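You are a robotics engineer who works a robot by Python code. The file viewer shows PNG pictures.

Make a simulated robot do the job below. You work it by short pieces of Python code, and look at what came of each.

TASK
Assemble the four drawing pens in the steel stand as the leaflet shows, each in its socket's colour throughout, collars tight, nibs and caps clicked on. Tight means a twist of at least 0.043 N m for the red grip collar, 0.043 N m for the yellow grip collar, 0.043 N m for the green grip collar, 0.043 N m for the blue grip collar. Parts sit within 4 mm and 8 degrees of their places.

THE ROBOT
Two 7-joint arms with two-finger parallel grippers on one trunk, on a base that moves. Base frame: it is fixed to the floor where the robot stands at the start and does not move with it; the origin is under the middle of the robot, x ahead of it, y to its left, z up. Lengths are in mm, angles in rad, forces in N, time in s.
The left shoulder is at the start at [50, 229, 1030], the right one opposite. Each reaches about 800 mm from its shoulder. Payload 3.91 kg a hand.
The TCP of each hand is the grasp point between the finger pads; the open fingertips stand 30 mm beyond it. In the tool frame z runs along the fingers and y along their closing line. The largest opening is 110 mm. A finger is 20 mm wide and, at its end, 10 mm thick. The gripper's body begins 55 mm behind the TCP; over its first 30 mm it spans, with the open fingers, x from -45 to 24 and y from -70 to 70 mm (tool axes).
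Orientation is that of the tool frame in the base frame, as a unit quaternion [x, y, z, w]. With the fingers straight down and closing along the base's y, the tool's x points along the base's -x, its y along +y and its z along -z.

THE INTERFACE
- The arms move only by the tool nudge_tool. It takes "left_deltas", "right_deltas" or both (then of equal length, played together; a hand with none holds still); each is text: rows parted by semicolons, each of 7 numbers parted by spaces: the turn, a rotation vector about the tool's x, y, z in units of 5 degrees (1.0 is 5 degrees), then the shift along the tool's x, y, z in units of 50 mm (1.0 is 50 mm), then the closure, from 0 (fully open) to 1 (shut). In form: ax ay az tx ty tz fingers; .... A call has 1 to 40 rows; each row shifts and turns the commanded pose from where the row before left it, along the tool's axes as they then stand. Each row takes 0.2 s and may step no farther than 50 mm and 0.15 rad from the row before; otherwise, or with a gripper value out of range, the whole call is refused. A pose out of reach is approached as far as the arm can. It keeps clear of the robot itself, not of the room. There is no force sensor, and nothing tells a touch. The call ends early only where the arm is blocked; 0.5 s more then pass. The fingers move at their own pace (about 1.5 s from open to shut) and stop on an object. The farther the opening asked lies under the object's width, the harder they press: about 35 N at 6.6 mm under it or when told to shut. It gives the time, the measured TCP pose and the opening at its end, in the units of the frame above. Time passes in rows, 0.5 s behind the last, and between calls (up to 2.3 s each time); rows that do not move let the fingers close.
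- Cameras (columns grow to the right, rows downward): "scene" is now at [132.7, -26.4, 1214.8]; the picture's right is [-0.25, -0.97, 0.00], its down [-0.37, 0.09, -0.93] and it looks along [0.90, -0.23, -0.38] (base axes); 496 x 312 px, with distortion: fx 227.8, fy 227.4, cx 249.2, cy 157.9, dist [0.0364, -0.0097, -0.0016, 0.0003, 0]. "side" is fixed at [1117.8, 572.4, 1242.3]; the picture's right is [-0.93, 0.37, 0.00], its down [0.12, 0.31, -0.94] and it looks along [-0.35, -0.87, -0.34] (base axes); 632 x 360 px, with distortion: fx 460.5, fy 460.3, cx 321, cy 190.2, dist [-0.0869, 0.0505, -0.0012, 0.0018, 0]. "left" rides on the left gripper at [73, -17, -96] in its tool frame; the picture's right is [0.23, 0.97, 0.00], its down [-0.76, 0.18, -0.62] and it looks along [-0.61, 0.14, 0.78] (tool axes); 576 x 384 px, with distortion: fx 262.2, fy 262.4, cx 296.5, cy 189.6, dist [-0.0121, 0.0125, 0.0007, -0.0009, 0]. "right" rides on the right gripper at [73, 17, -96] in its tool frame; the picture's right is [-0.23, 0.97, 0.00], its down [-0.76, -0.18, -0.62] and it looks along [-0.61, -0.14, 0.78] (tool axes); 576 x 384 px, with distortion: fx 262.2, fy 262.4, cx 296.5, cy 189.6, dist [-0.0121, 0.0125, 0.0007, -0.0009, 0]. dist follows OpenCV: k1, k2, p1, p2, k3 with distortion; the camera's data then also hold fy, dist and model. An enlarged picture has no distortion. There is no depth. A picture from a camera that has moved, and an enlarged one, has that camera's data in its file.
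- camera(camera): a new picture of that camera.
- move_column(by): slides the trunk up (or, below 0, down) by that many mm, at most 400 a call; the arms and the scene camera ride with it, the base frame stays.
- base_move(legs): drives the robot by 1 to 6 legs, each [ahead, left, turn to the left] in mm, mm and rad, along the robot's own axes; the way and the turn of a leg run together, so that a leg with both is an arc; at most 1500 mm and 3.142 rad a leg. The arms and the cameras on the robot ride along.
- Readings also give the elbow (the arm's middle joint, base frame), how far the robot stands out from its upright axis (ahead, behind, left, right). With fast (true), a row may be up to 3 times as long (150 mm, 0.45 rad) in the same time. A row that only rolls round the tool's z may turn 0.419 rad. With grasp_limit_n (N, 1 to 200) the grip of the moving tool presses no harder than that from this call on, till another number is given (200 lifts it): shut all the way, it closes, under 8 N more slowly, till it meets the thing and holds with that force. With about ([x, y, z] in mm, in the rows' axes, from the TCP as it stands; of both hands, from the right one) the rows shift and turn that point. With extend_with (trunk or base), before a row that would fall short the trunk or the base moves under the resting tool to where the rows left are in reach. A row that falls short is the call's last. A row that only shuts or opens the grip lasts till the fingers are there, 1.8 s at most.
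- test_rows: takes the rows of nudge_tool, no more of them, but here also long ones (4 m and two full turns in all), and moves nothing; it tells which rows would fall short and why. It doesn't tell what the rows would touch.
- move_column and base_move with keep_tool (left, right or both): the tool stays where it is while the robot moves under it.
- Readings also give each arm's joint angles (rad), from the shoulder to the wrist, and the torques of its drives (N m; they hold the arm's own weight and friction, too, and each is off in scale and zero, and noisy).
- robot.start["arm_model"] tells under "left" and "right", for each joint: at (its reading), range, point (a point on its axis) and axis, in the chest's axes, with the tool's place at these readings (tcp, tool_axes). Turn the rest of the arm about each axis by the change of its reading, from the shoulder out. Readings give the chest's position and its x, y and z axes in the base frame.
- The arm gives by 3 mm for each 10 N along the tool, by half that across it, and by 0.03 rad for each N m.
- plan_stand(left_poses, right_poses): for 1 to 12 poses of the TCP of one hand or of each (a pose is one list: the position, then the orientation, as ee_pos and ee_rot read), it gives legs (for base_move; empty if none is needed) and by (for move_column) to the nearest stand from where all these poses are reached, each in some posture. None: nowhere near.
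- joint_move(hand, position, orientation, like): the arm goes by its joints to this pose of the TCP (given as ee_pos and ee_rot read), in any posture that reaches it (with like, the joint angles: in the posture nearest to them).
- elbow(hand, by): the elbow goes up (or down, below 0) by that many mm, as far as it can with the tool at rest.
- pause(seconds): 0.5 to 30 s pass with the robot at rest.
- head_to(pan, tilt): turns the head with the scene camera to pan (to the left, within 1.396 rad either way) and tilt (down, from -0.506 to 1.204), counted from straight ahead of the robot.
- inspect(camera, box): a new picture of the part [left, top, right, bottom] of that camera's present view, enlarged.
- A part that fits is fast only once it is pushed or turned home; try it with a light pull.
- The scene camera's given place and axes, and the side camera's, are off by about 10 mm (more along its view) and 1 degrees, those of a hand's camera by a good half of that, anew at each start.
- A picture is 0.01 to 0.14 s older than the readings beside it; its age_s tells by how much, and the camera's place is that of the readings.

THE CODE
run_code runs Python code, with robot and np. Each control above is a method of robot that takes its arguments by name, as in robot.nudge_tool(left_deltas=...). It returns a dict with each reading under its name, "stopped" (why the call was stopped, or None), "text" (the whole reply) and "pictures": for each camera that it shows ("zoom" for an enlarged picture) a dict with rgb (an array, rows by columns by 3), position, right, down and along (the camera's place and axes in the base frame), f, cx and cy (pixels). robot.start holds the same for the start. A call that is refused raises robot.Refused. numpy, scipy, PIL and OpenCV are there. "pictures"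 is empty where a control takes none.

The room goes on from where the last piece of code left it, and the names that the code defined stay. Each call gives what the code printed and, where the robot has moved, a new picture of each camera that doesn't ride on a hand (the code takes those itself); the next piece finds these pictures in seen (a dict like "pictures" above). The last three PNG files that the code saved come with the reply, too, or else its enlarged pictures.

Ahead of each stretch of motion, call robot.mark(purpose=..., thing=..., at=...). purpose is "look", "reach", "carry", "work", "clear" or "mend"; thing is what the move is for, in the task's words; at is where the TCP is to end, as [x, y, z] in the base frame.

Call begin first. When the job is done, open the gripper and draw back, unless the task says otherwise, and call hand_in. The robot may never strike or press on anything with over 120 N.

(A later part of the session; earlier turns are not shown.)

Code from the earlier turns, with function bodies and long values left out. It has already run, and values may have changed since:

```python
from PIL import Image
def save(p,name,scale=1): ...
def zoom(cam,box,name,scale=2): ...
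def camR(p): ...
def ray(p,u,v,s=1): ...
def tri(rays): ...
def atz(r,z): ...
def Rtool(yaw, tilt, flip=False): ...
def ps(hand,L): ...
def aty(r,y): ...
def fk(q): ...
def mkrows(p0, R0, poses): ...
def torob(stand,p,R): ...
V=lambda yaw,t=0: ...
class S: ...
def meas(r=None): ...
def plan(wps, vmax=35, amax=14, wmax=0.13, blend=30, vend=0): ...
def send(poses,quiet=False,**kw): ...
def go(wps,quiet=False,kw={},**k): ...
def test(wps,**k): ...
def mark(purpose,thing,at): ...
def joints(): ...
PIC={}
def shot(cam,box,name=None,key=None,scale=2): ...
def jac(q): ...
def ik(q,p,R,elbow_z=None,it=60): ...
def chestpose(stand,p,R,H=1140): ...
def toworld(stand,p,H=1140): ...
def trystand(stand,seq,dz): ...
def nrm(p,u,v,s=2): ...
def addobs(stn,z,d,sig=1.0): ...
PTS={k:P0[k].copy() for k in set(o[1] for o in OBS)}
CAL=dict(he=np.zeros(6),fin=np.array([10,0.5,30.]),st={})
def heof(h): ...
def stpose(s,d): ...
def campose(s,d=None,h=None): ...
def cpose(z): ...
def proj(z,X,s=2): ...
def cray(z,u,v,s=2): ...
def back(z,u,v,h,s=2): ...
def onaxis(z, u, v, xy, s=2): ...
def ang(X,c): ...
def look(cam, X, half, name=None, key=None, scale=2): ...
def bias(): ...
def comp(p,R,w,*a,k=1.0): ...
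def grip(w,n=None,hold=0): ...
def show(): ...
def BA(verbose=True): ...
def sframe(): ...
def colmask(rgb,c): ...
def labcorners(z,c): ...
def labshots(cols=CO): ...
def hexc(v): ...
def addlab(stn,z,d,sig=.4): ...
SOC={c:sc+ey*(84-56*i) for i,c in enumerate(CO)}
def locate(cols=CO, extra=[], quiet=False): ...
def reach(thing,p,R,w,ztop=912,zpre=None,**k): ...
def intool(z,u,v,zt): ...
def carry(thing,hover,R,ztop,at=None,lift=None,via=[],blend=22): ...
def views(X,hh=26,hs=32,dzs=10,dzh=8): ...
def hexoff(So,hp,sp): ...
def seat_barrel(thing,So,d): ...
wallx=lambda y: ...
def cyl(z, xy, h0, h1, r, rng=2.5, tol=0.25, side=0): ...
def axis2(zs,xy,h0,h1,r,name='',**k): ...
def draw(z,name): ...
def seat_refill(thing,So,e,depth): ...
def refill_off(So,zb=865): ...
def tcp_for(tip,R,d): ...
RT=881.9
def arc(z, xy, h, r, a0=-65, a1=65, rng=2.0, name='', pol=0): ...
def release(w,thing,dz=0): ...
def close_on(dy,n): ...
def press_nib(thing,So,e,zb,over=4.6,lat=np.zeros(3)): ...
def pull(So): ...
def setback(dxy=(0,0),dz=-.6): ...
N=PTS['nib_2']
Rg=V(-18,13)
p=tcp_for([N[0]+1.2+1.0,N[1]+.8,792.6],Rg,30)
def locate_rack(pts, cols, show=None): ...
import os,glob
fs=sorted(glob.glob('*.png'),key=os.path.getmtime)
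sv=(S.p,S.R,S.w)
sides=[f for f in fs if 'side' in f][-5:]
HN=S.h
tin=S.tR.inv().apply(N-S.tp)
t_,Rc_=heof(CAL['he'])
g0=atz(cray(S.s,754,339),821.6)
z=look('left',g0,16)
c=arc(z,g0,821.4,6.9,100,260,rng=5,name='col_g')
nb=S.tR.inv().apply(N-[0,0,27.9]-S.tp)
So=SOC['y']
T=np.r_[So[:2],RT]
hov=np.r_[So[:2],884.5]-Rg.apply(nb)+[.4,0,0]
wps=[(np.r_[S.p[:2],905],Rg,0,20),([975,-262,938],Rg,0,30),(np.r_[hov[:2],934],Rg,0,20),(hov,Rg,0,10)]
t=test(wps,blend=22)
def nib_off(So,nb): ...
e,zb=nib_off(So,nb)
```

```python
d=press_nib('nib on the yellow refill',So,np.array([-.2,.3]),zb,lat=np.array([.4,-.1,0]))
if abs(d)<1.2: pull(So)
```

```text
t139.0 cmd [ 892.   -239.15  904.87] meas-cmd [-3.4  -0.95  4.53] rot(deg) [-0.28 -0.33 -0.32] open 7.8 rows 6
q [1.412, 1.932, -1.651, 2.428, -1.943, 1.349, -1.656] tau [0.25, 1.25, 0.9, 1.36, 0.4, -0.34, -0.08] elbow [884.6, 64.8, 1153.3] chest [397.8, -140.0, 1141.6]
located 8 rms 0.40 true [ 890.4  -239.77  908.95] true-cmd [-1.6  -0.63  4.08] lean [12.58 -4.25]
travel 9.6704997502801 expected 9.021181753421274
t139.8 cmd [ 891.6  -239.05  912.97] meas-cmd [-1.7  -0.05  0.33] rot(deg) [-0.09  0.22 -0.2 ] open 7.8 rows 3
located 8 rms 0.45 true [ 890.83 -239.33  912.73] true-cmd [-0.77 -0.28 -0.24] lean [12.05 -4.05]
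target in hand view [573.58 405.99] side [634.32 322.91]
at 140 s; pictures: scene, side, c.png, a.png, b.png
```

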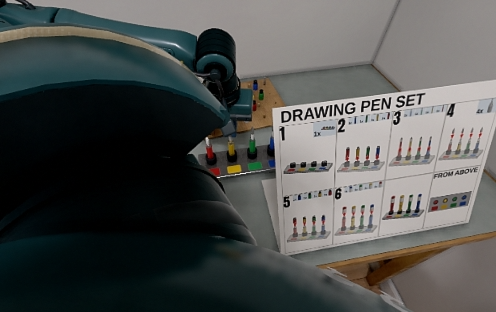

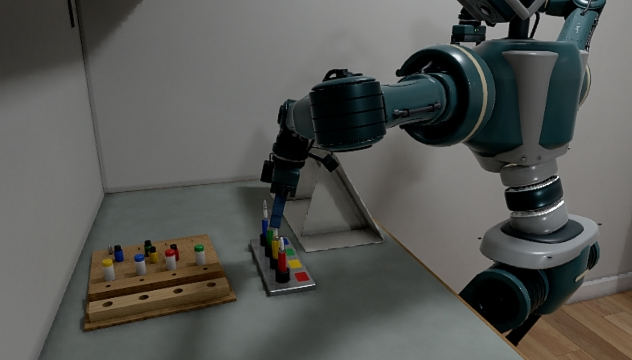

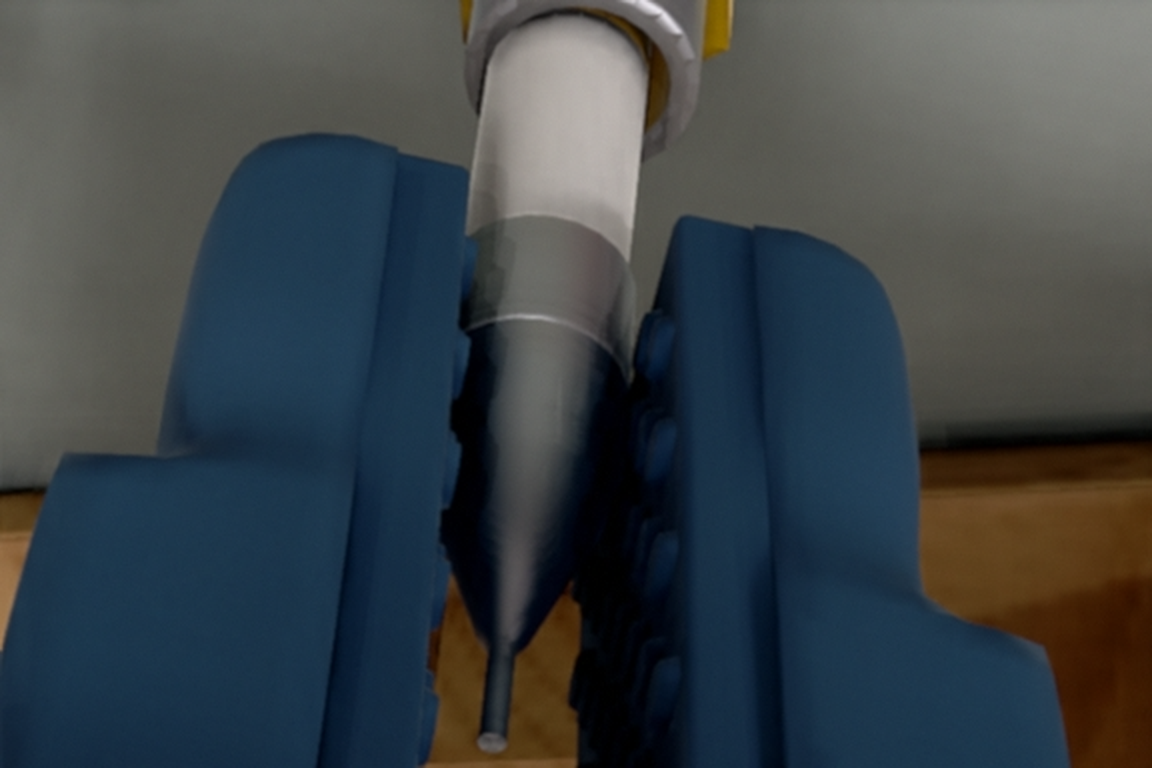

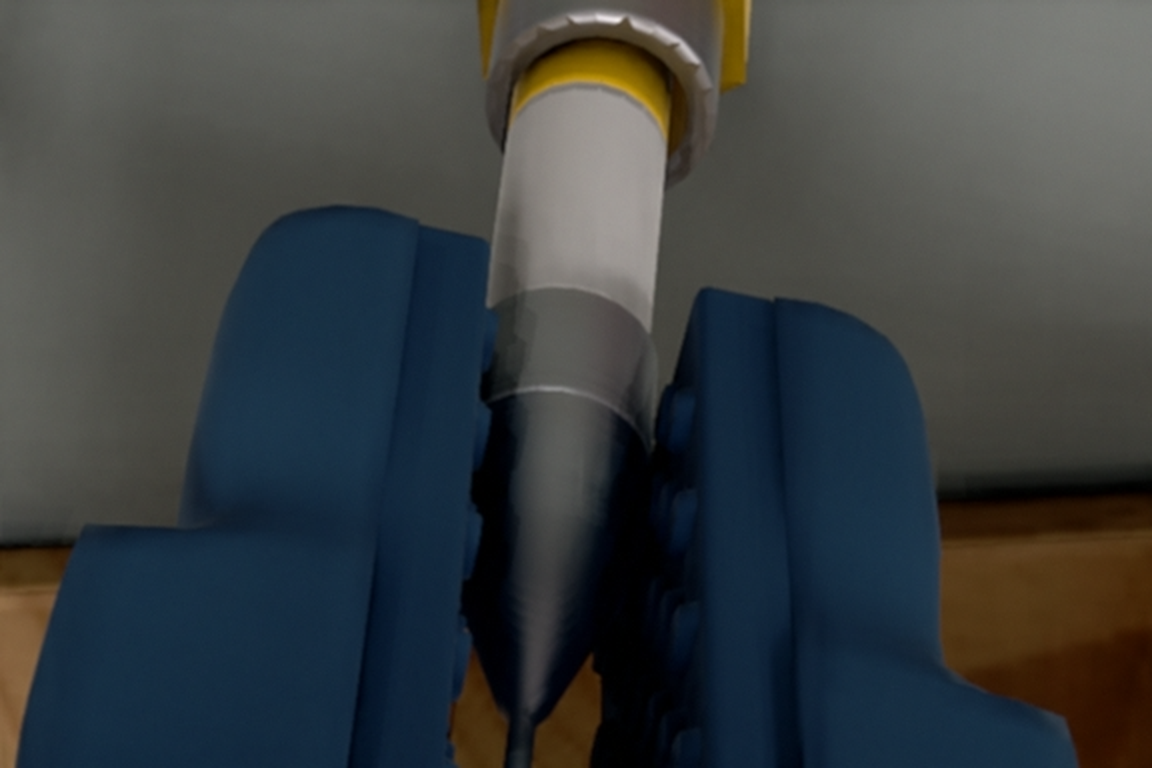

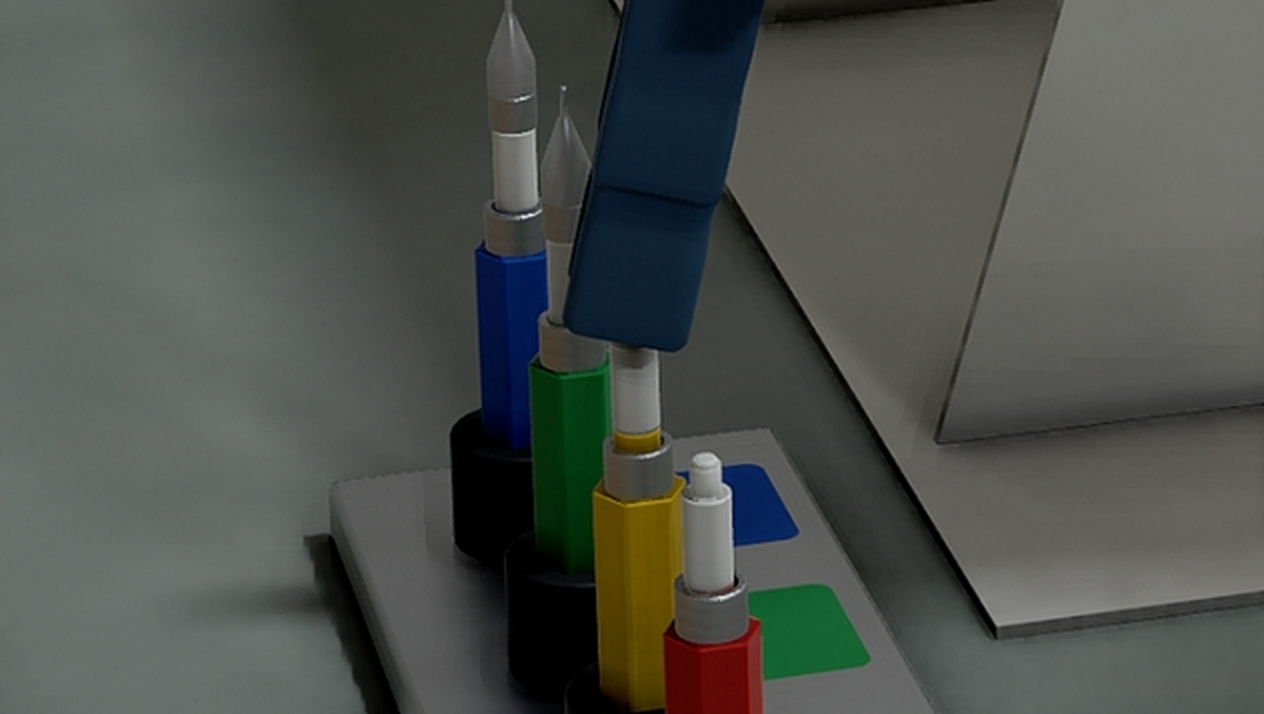

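```python
N=PTS['nib_1']; Rg=V(-22,27); fw=np.array([np.cos(np.radians(-22)),np.sin(np.radians(-22)),0])
pg=tcp_for(np.r_[N[:2],794.5]+fw*2.7+[.7,1.5,0],Rg,30); print(pg)
wps=[(np.r_[S.p[:2],952],S.R,20,22),([1100,-365,940],V(-20,22),20,30),(np.r_[pg[:2],905],Rg,20,22),(np.r_[pg[:2],872],Rg,20,14)]
t=test(wps+[(pg,Rg,20,14)],blend=22); print(t); assert 'every' in t
setback((.4,.3)); release(20,'nib')
mark('reach','nib',pg)
wps[0]=(np.r_[S.p[:2],952],S.R,20,22)
go(wps,blend=22); joints()
S.h=look('left',N+[0,0,-10],30,'a.png'); print(proj(S.h,N), S.R.inv().apply(N-S.p))
S.s=look('side',[1160,-400,830],70,'b.png')
z=look('side',SOC['g']+[0,0,70],30,'c.png','N_side')
```

```text
[1215.11 -425.9   821.23]
every row is in reach
t145.9 cmd [1215.11 -425.9   872.  ] meas-cmd [-4.11 -1.   -1.3 ] rot(deg) [-0.16  0.26 -0.36] open 19.9 rows 20
q [1.311, 1.079, -1.515, 0.719, -1.78, 0.958, -2.545] tau [13.43, 3.91, 3.74, 0.62, -0.15, -0.58, -0.15] elbow [926.9, -179.5, 1099.2] chest [397.7, -138.1, 1141.3]
[561.28 483.31] [15.95 -1.65 55.17]
at 146 s; pictures: scene, side, a.png, b.png, c.png
```

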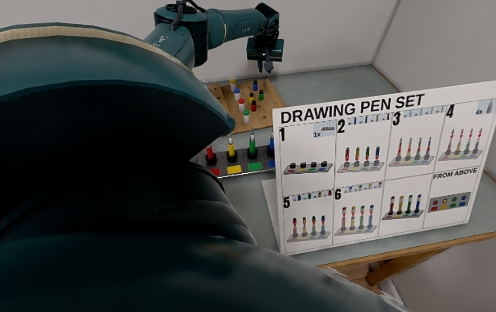

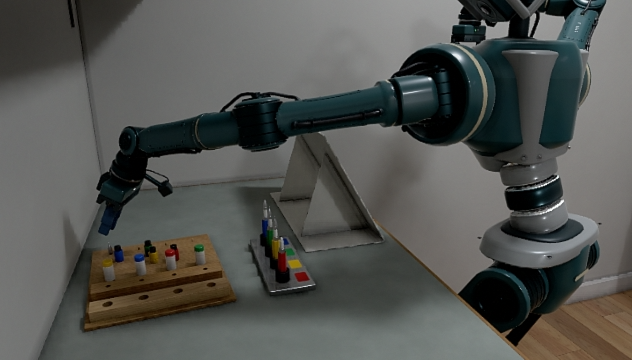

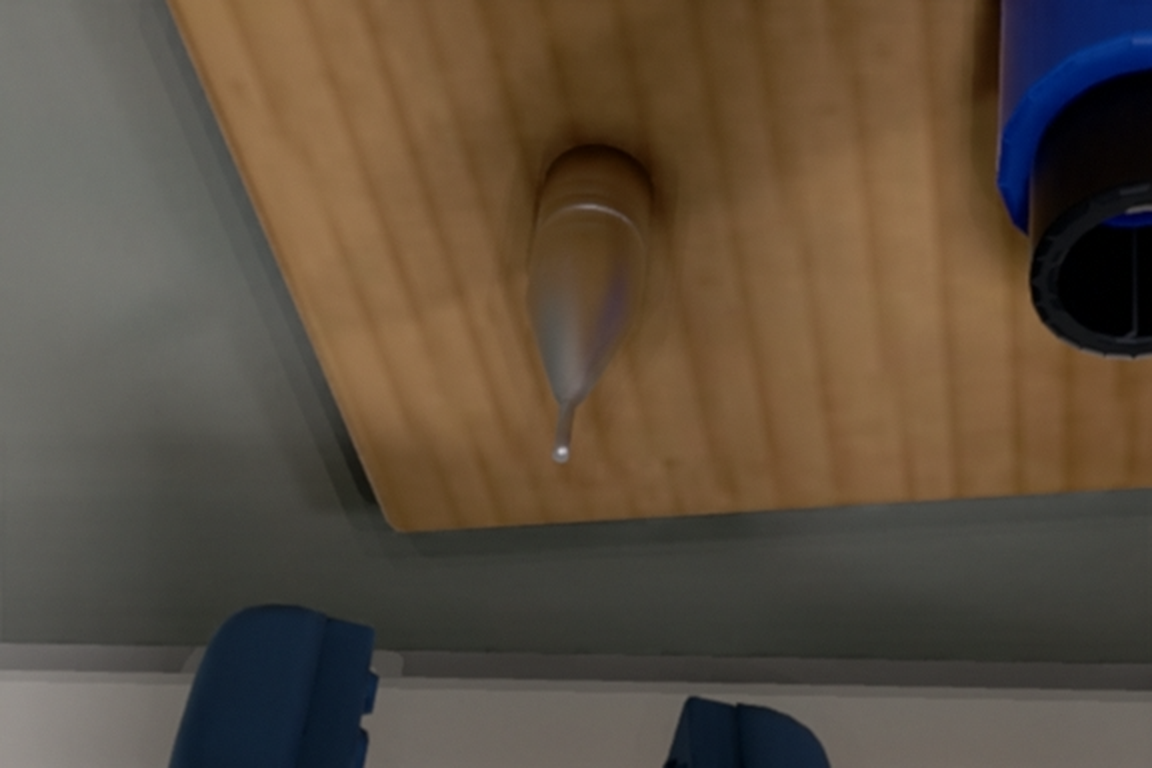

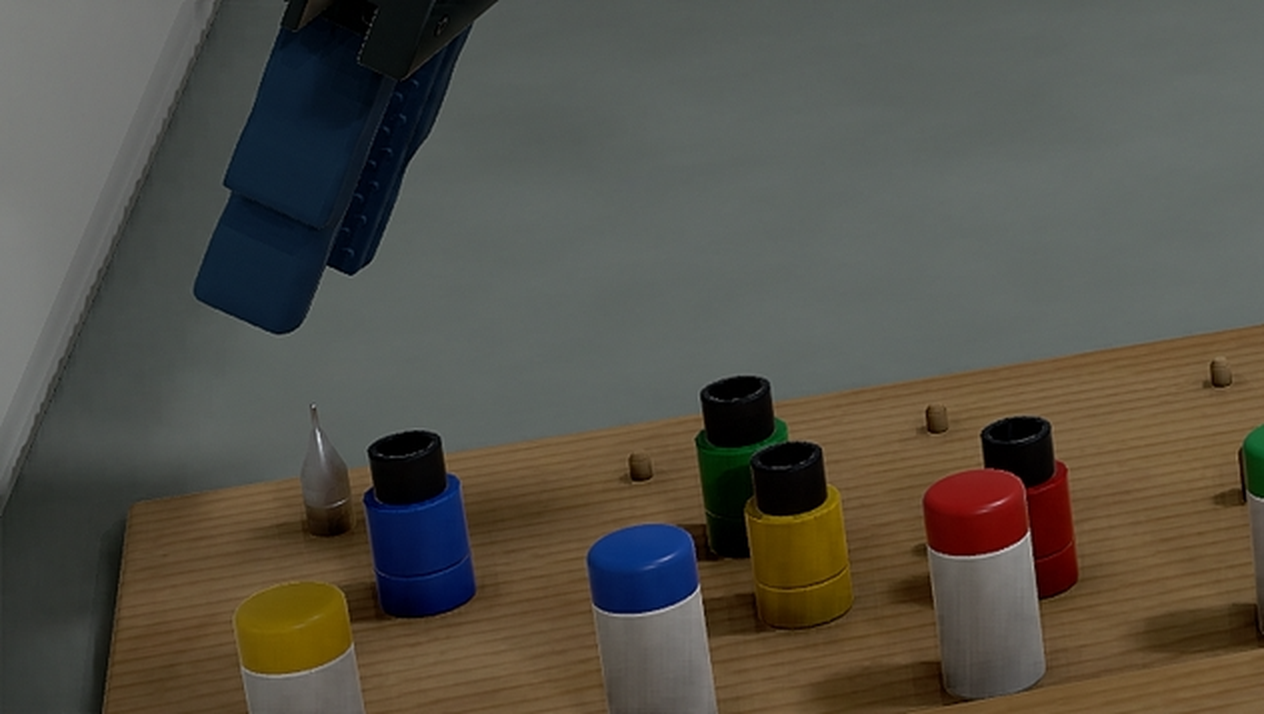

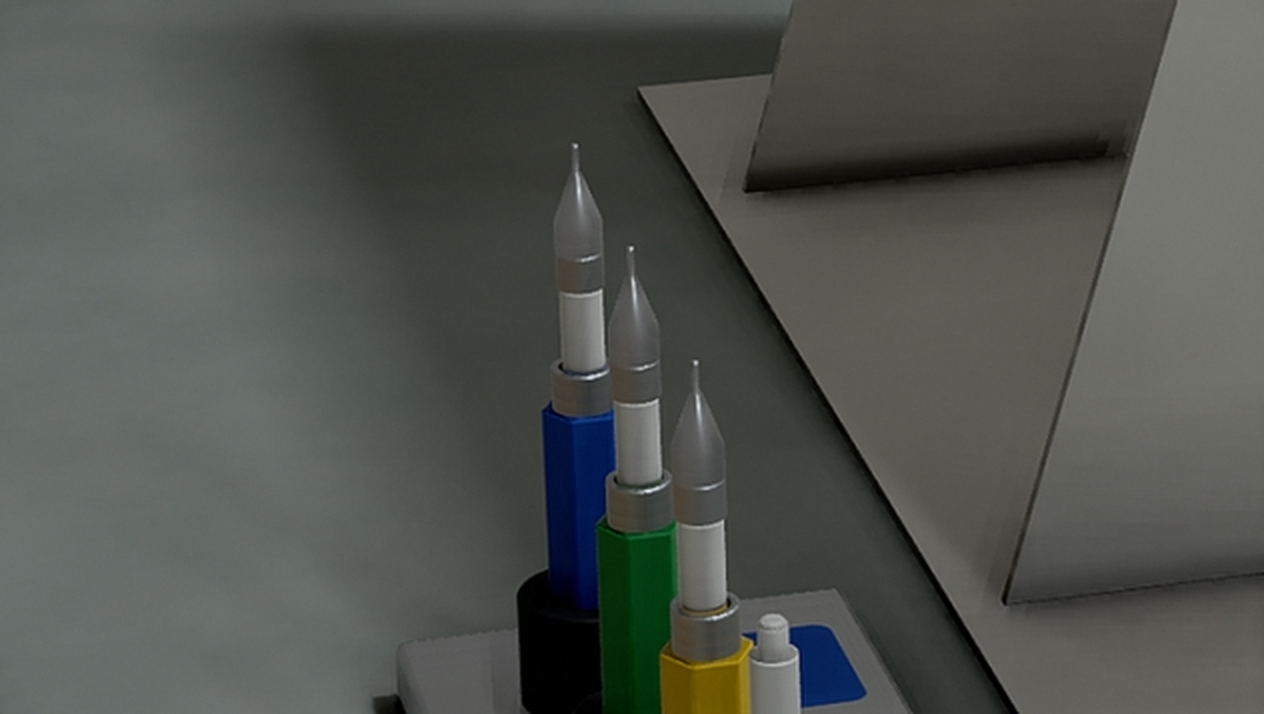

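```python
print('yellow nib tip',onaxis(PIC['N_side'],695,361,SOC['y']))
locate_rack([(S.h,'nib_1',(561,455))],['col_b','col_g'])
err=S.tp-S.p
p=tcp_for(np.r_[N[:2],794.3]+fw*2.7,Rg,30)-err
go([(np.r_[p[:2],S.p[2]-8],Rg,20,10),(p,Rg,20,12)],amax=6,blend=3); joints()
S.h=look('left',N+[0,0,-14],24,'a.png'); print(proj(S.h,N), S.R.inv().apply(N-S.p-err))
S.s=look('side',N+[0,0,-5],40,'b.png')
```

```text
yellow nib tip (np.float64(903.99), -0.43)
col_b arc-ref [-2.82  0.19] edge 21.6
col_g arc-ref [-4.12 -2.56] edge 0.6
rack-located: true-cmd [-0.99 -0.97 -1.47] res [-1.21  0.92 -2.97 -6.64  2.52  0.28]
t147.6 cmd [1215.4  -426.44  822.5 ] meas-cmd [-0.9  -1.56 -1.1 ] rot(deg) [-0.34  0.07 -0.26] open 19.9 rows 7
q [1.206, 0.99, -1.497, 0.571, -1.721, 0.855, -2.602] tau [13.49, 5.09, 2.48, 0.67, -0.22, -0.63, -0.1] elbow [921.9, -198.2, 1078.6] chest [397.7, -138.1, 1141.2]
[546.65 583.34] [-7.26  0.    9.8 ]
at 148 s; pictures: scene, side, a.png, b.png
```

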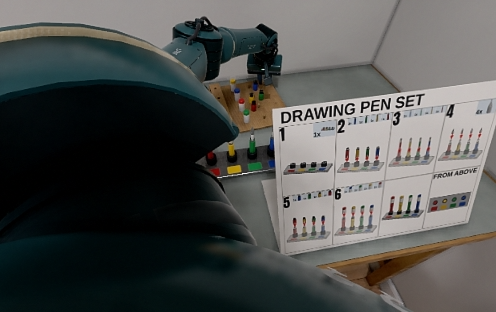

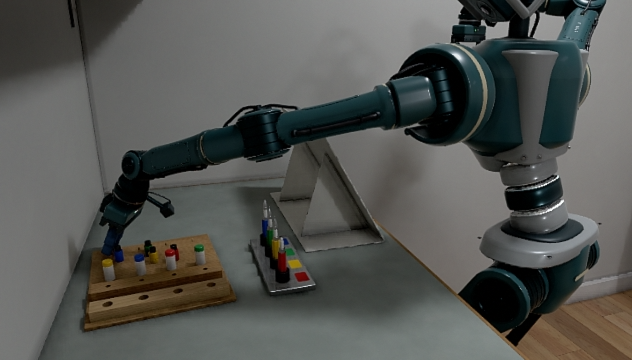

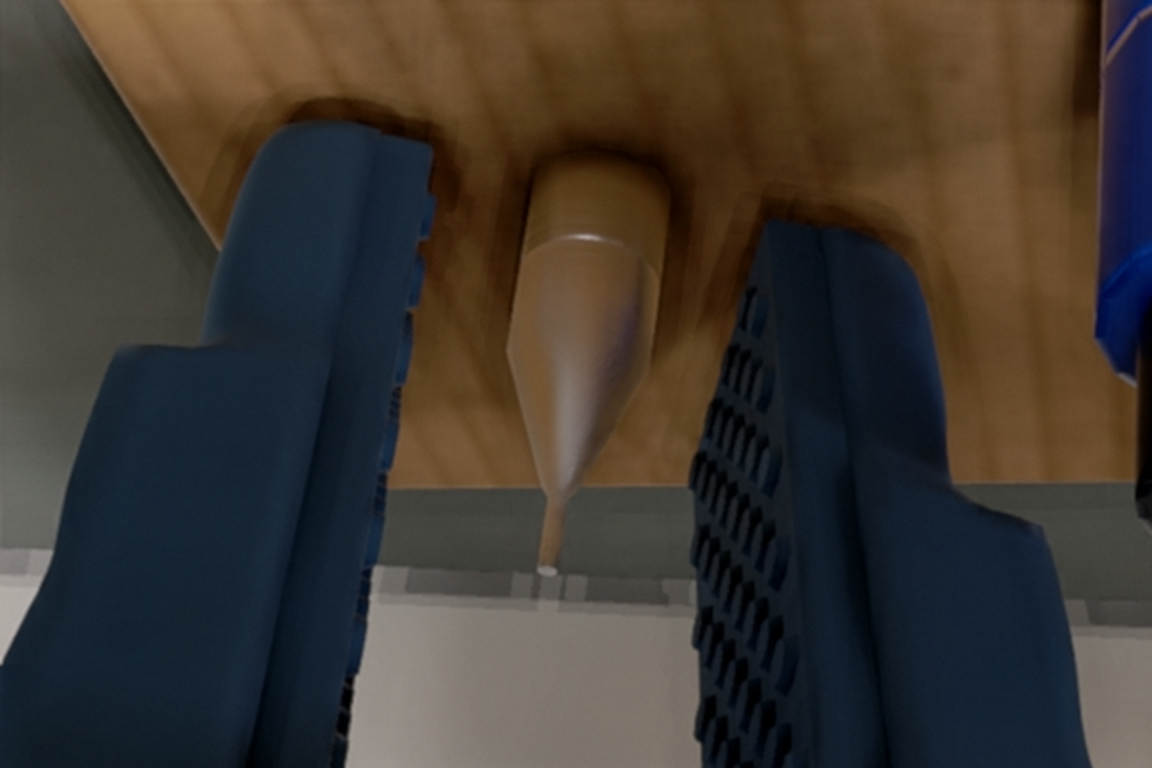

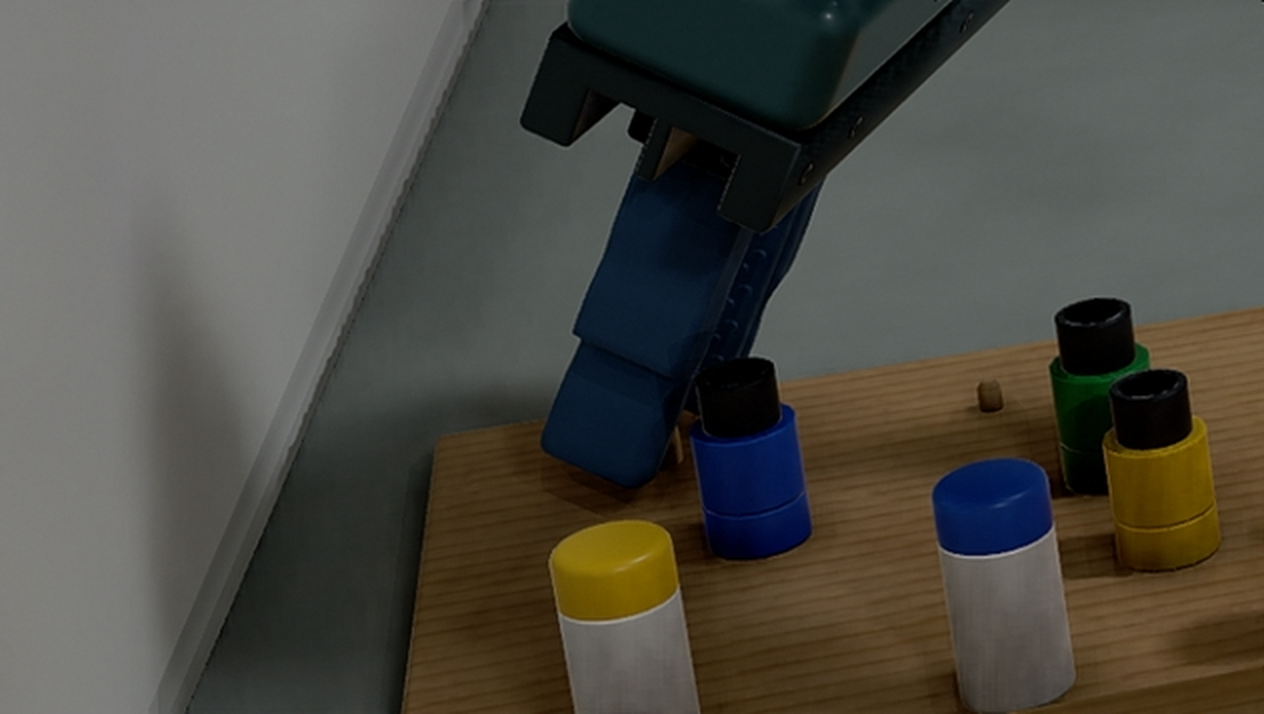

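```python
locate_rack([(S.h,'nib_1',(547,571))],['col_b','col_g'],['a.png','b.png'])
tin=S.tR.inv().apply(N-S.tp); nb=S.tR.inv().apply(N-[0,0,27.9]-S.tp); print(tin,nb, 'tip centre z',(S.tp+S.tR.apply([0,0,30]))[2])
So=SOC['r'];T=np.r_[So[:2],RT]
for yaw in (70,60):
    Rp=V(yaw,27);hov=np.r_[So[:2],885]-Rp.apply(nb*[1,0,1])
    wps=[(np.r_[S.p[:2],900],Rg,0,18),([1080,-300,935],V(15,27),0,28),([965,-190,935],V(yaw-8,27),0,25),(np.r_[hov[:2],930],Rp,0,18),(hov,Rp,0,10),(hov-[0,0,15],Rp,0,10)]
    print(yaw,hov,test(wps,blend=25))
```

```text
col_b arc-ref [-2.18 -0.33] edge 16.0
col_g arc-ref [-1.01  0.16] edge 31.4
rack-located: true-cmd [-0.3  -1.65 -0.38] res [ 0.06 -1.04  2.59  1.28 -0.55 -0.04]
[-5.96  0.44 10.36] [ 6.72  0.6  35.21] tip centre z 795.3947101756465
70 [ 896.17 -193.84  919.42] every row is in reach
60 [ 894.59 -193.1   919.42] every row is in reach
at 148 s; pictures: scene, side, a.png, b.png
```

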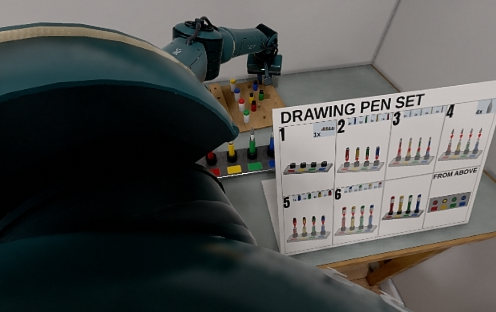

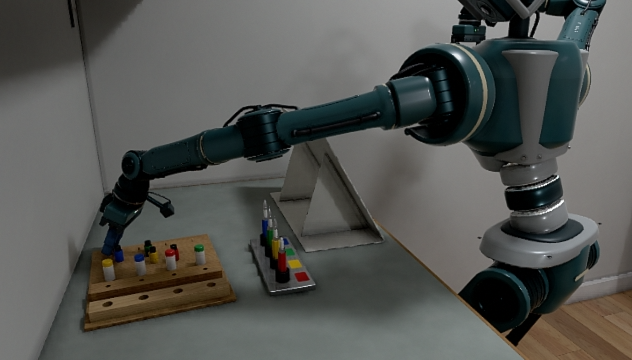

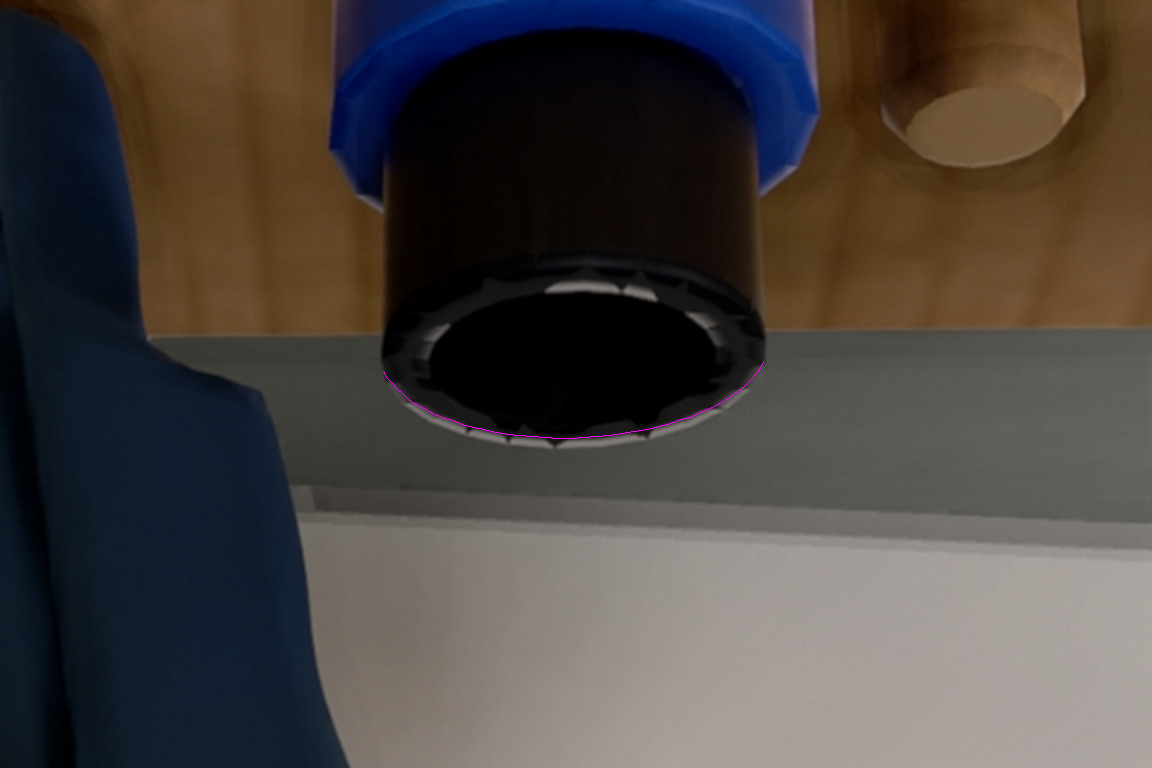

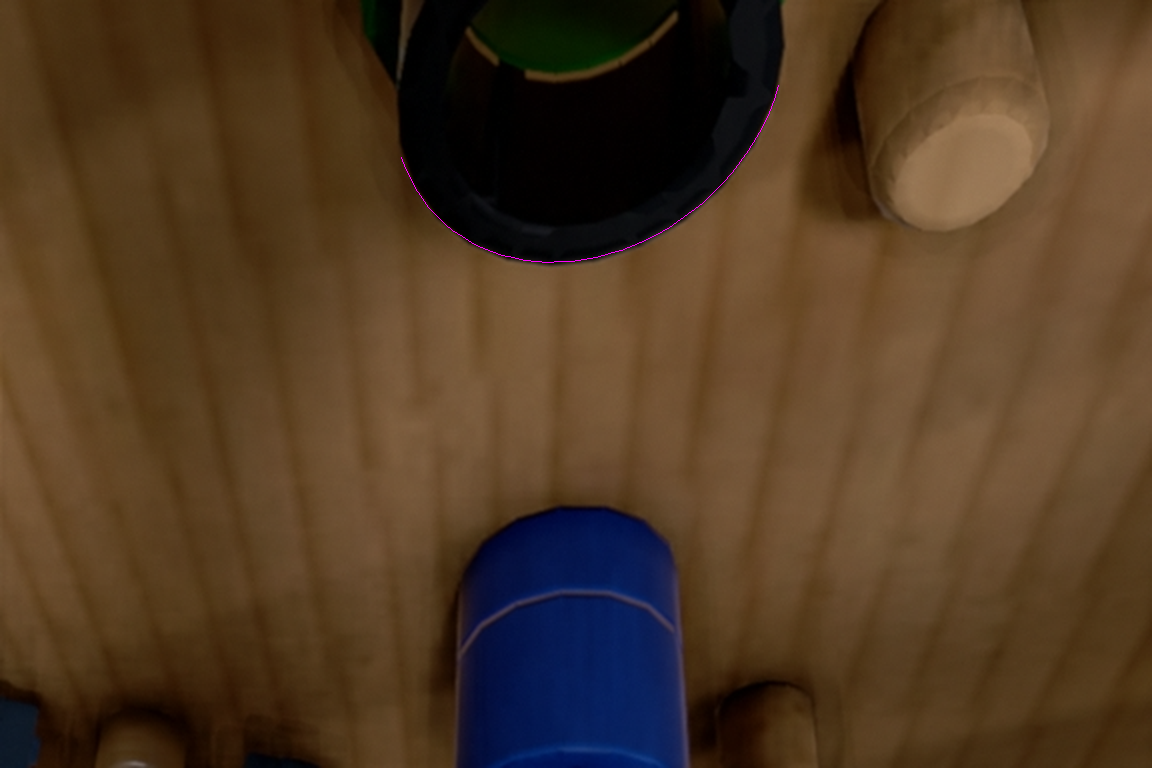

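```python
p=S.p+S.R.apply([0,.45,0])+[0,0,-1.4]
send([(p,S.R,1-15/110),(p,S.R,1)],grasp_limit_n=32)
nb=(nb+S.tR.inv().apply([0,0,1.4]))*[1,0,1]
PIC['nib1_in']=look('left',N+[0,0,-14],24,'c.png')
Rp=V(72,27);hov=np.r_[So[:2],885.2]-Rp.apply(nb)+[.3,0,0]
mark('carry','nib',hov-[0,0,9.5])
wps=[(np.r_[S.p[:2],900],Rg,0,18),([1080,-300,935],V(15,27),0,28),([965,-190,935],V(64,27),0,25),(np.r_[hov[:2],930],Rp,0,18),(hov,Rp,0,10)]
go(wps,blend=25); joints()
views(T,hh=18,hs=30,dzs=0,dzh=4)
```

```text
t148.3 cmd [1215.57 -426.02  821.1 ] meas-cmd [-0.67 -0.38  0.2 ] rot(deg) [-0.31  0.06 -0.37] open 7.6 rows 2
t153.6 cmd [ 896.8  -193.95  918.22] meas-cmd [-1.1  -0.15 -0.42] rot(deg) [-0.04  0.24 -0.02] open 7.6 rows 24
q [1.382, 1.744, -1.599, 2.271, -1.73, 1.854, -0.105] tau [4.47, 2.98, 4.28, 1.9, -0.11, 0.23, -0.09] elbow [915.4, 14.6, 1146.1] chest [397.3, -138.8, 1140.4]
located 2 rms 0.19 true [ 896.37 -194.21  918.01] true-cmd [-0.43 -0.26 -0.21] lean [ 7.84 24.69]
target in hand view [600.31 313.54] side [634.7 355.7]
at 154 s; pictures: scene, side, c.png, a.png, b.png
```

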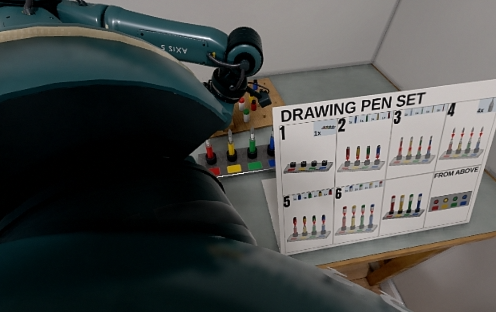

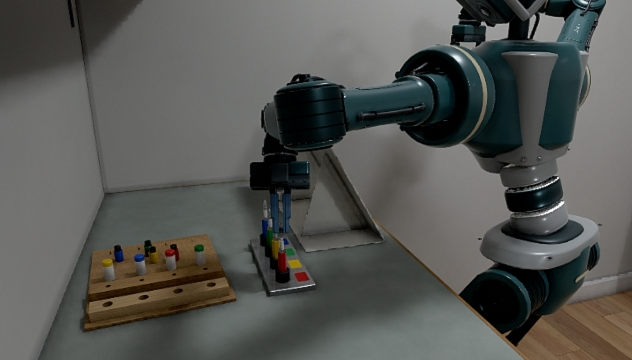

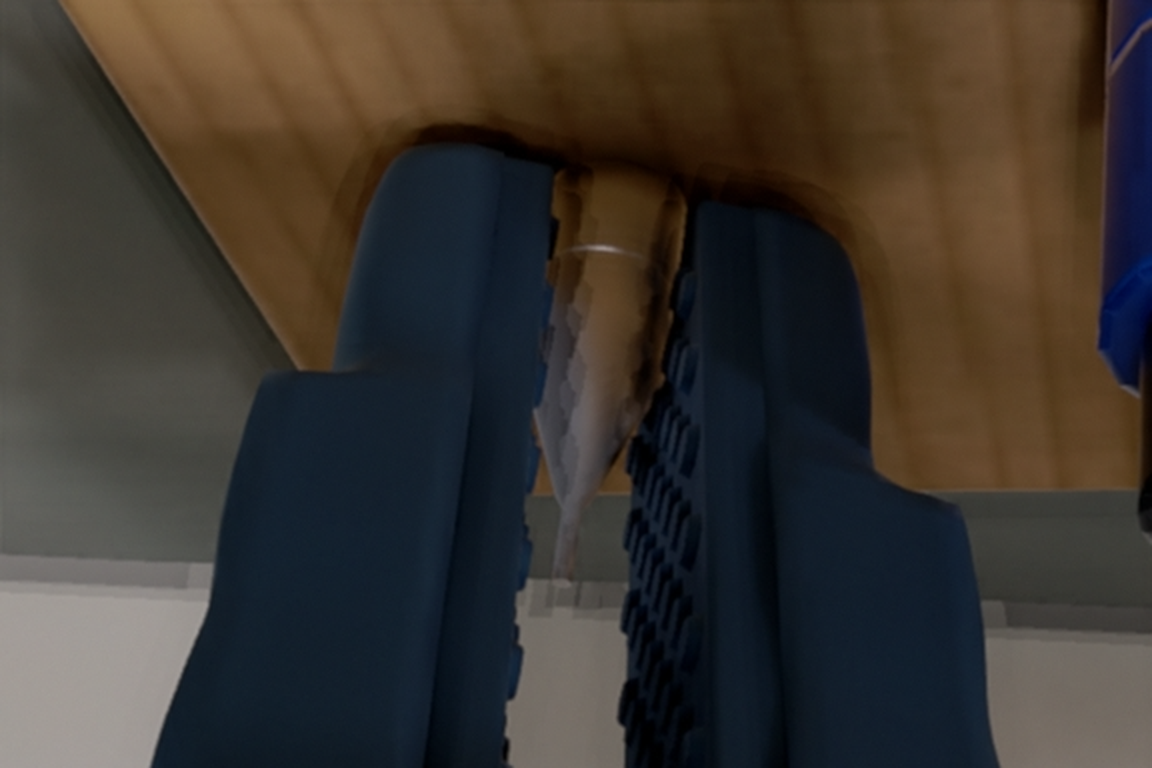

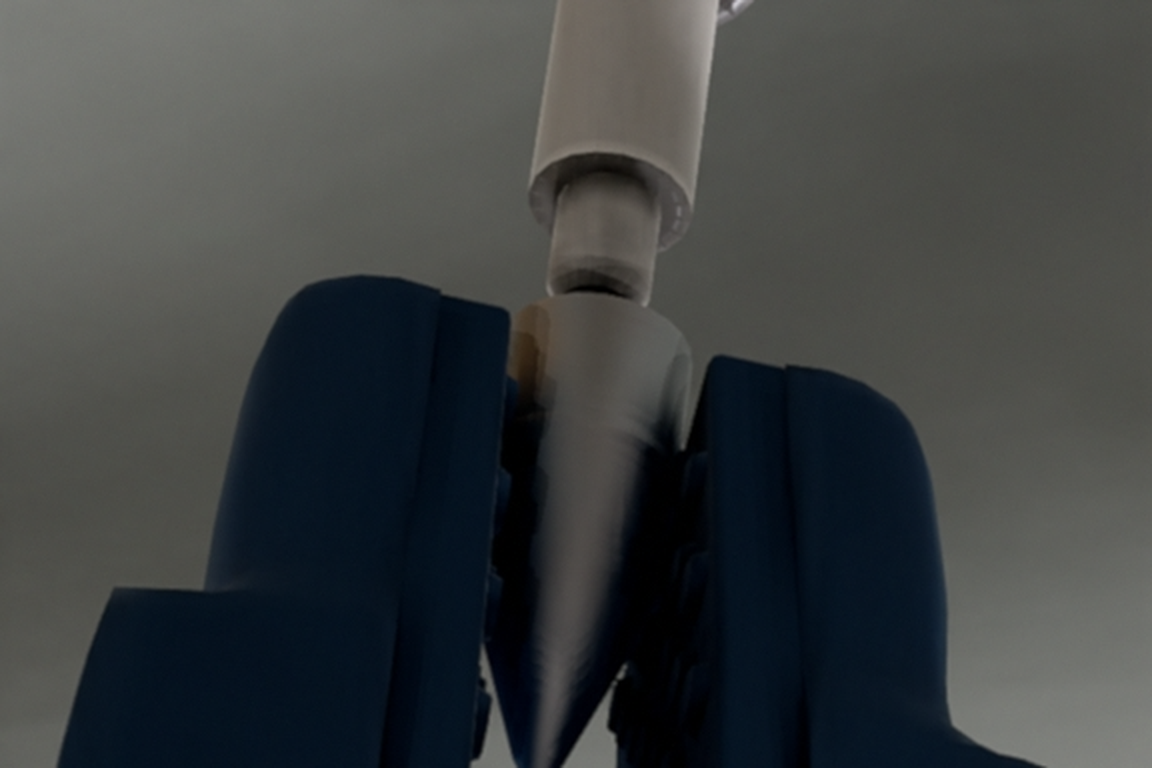

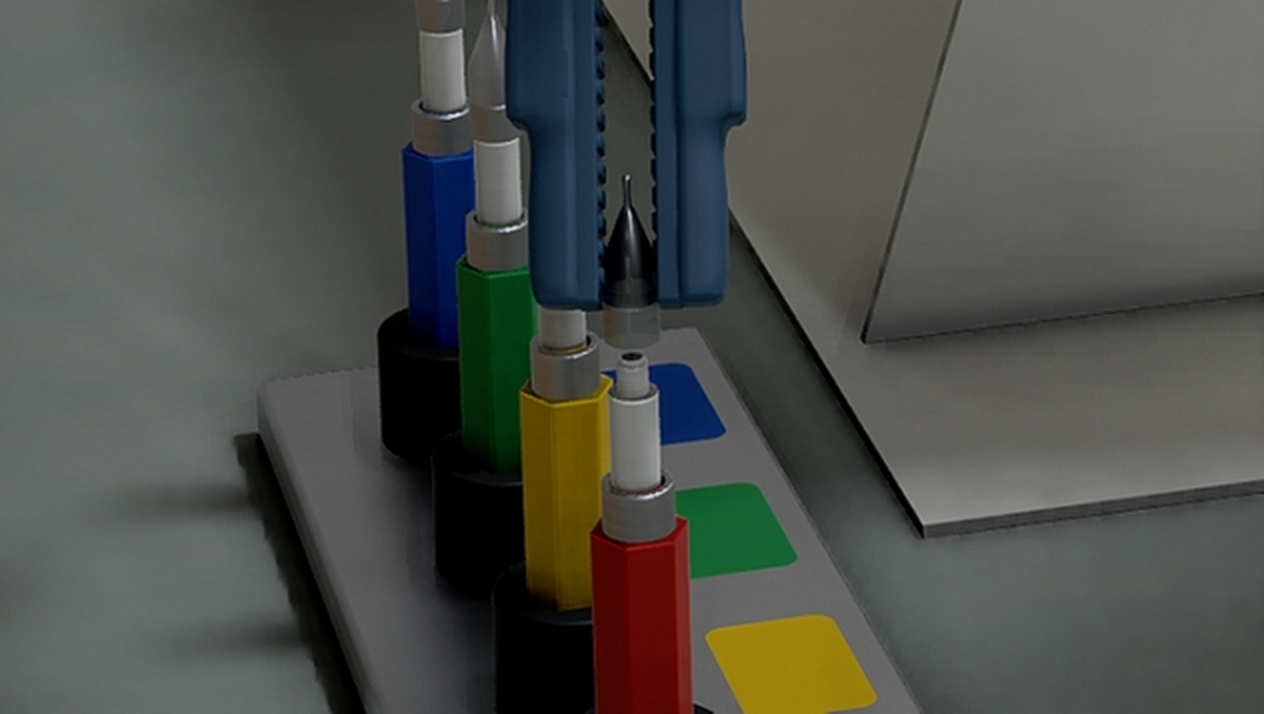

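```python
S.h['marks']=[];S.s['marks']=[]
X=S.tp+S.tR.apply(nb); print('by tool',X-T)
a1=arc(S.h,So,875.6,4.0,-70,70,name='shoulder hand',rng=1.4)
a2=arc(S.s,So,875.6,3.9,-60,60,name='shoulder side',rng=1.4)
b1=arc(S.h,X,X[2],4.45,-60,70,name='rim hand',rng=1.5)
b2=arc(S.s,X,X[2],4.45,-80,80,name='rim side',rng=1.5)
print('hand says',b1-a1,'side says',b2-a2, 'at zb',X[2])
zt=look('left',X+[0,0,20],14); zt['pose']=S.cam; save(zt,'c.png',2); print(proj(zt,X+[0,0,27.9]),proj(S.s,X+[0,0,27.9]))
draw(S.h,'a.png');draw(S.s,'b.png')
```

```text
by tool [-0.26 -0.29  3.07]
shoulder hand arc-ref [ 0.28 -0.05] edge 17.4
shoulder side arc-ref [ 0.28 -0.76] edge 4.5
rim hand arc-ref [-0.07 -0.86] edge 8.7
rim side arc-ref [ 0.53 -0.41] edge 1.6
hand says [-0.61 -1.1 ] side says [-0.01  0.06] at zb 884.9668482656538
[569.41 544.58] [630.46 174.82]
at 154 s; pictures: c.png, a.png, b.png
```

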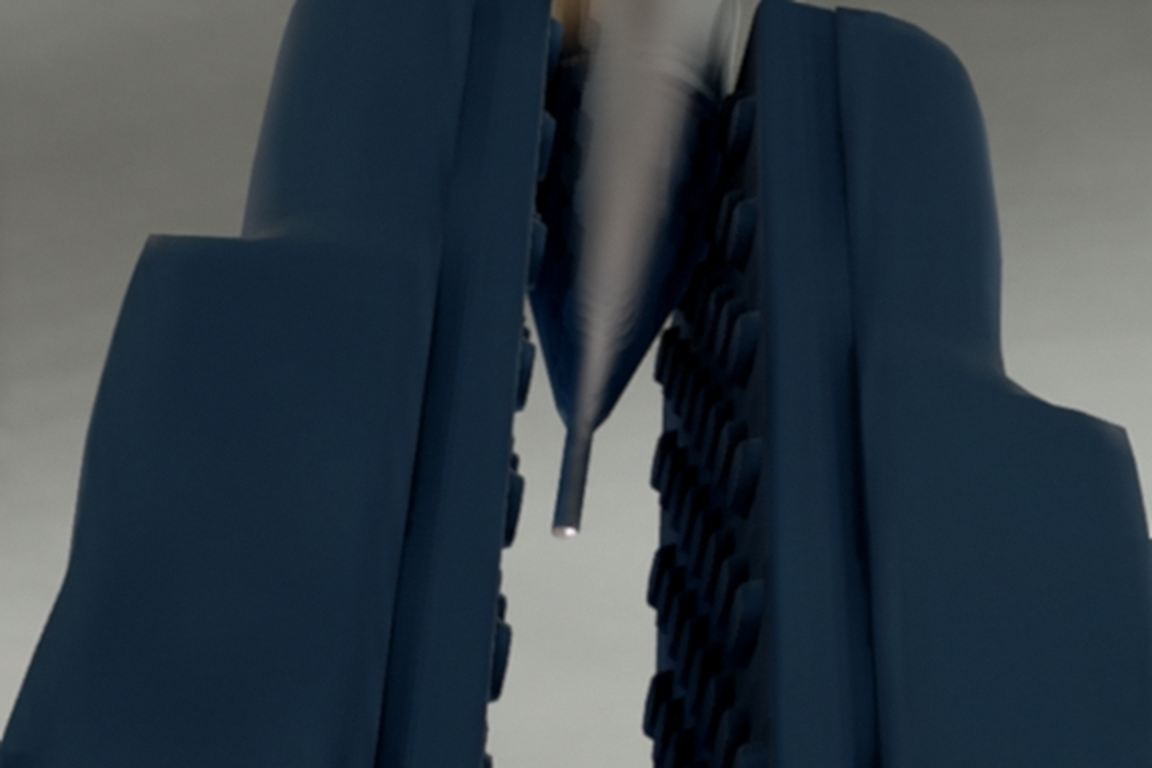

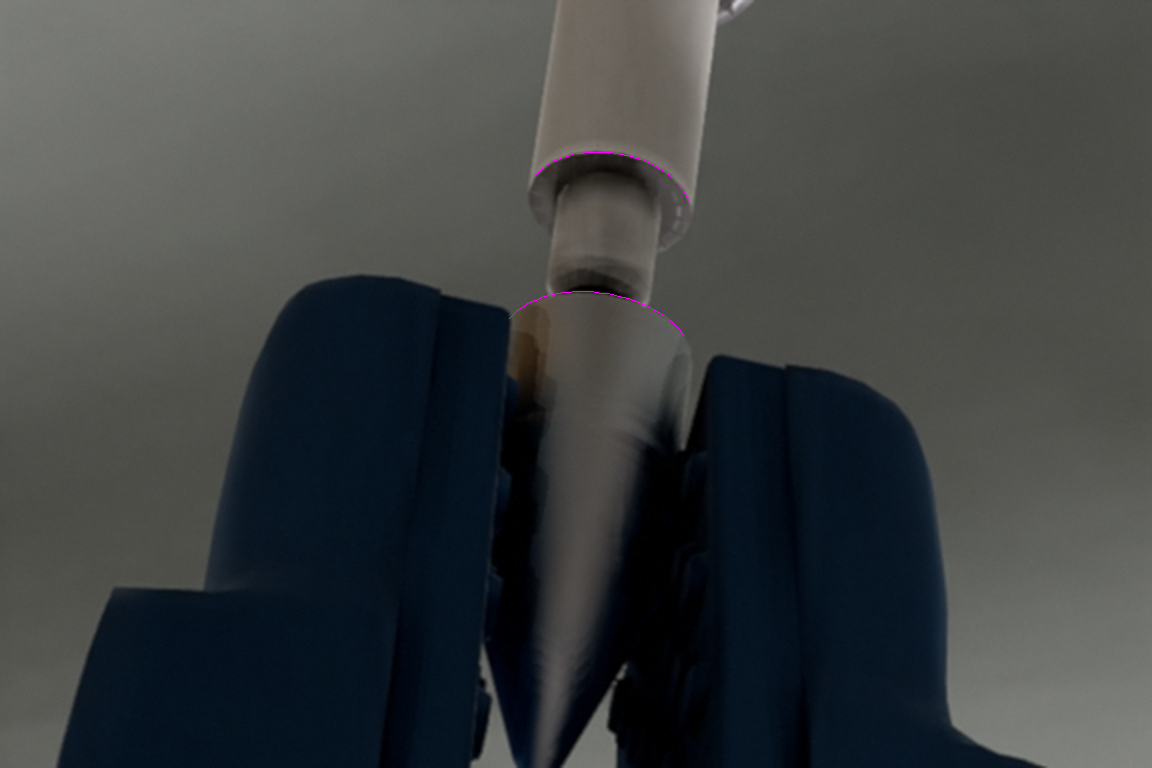

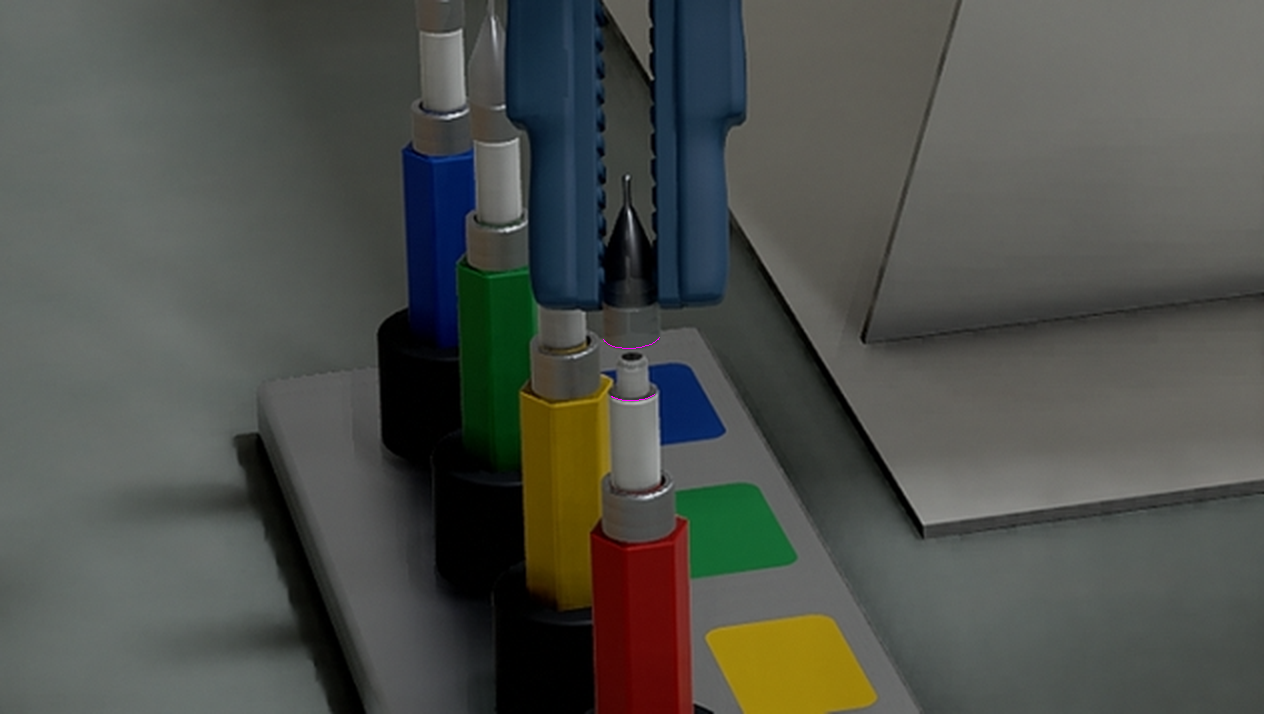

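```python
d=press_nib('nib on the red refill',So,np.array([-.3,-.7]),884.6,over=4.4,lat=np.array([.35,1.1,0]))
z=look('side',T,30,'c.png')
if abs(d)<1.3: pull(So)
```

```text
t154.9 cmd [ 897.45 -192.15  904.82] meas-cmd [-0.55 -0.65  3.18] rot(deg) [ 0.06 -0.1  -0.09] open 7.6 rows 6
q [1.361, 1.738, -1.616, 2.265, -1.756, 1.822, -0.099] tau [2.51, 1.98, 2.15, 1.2, 0.09, -0.67, -0.14] elbow [913.6, 15.8, 1147.2] chest [396.9, -138.0, 1139.0]
located 4 rms 0.32 true [ 896.47 -193.12  908.29] true-cmd [-0.98 -0.97  3.47] lean [ 8.15 24.76]
travel 9.721304220272486 expected 9.0
t156.0 cmd [ 897.1  -193.25  912.72] meas-cmd [-0.1   0.55  0.58] rot(deg) [-0.06  0.12 -0.22] open 7.6 rows 3
located 2 rms 0.08 true [ 896.39 -193.19  913.12] true-cmd [-0.72  0.06  0.4 ] lean [ 8.02 24.65]
target in hand view [558.69 429.78] side [633.59 320.68]
at 156 s; pictures: scene, side, c.png, a.png, b.png
```

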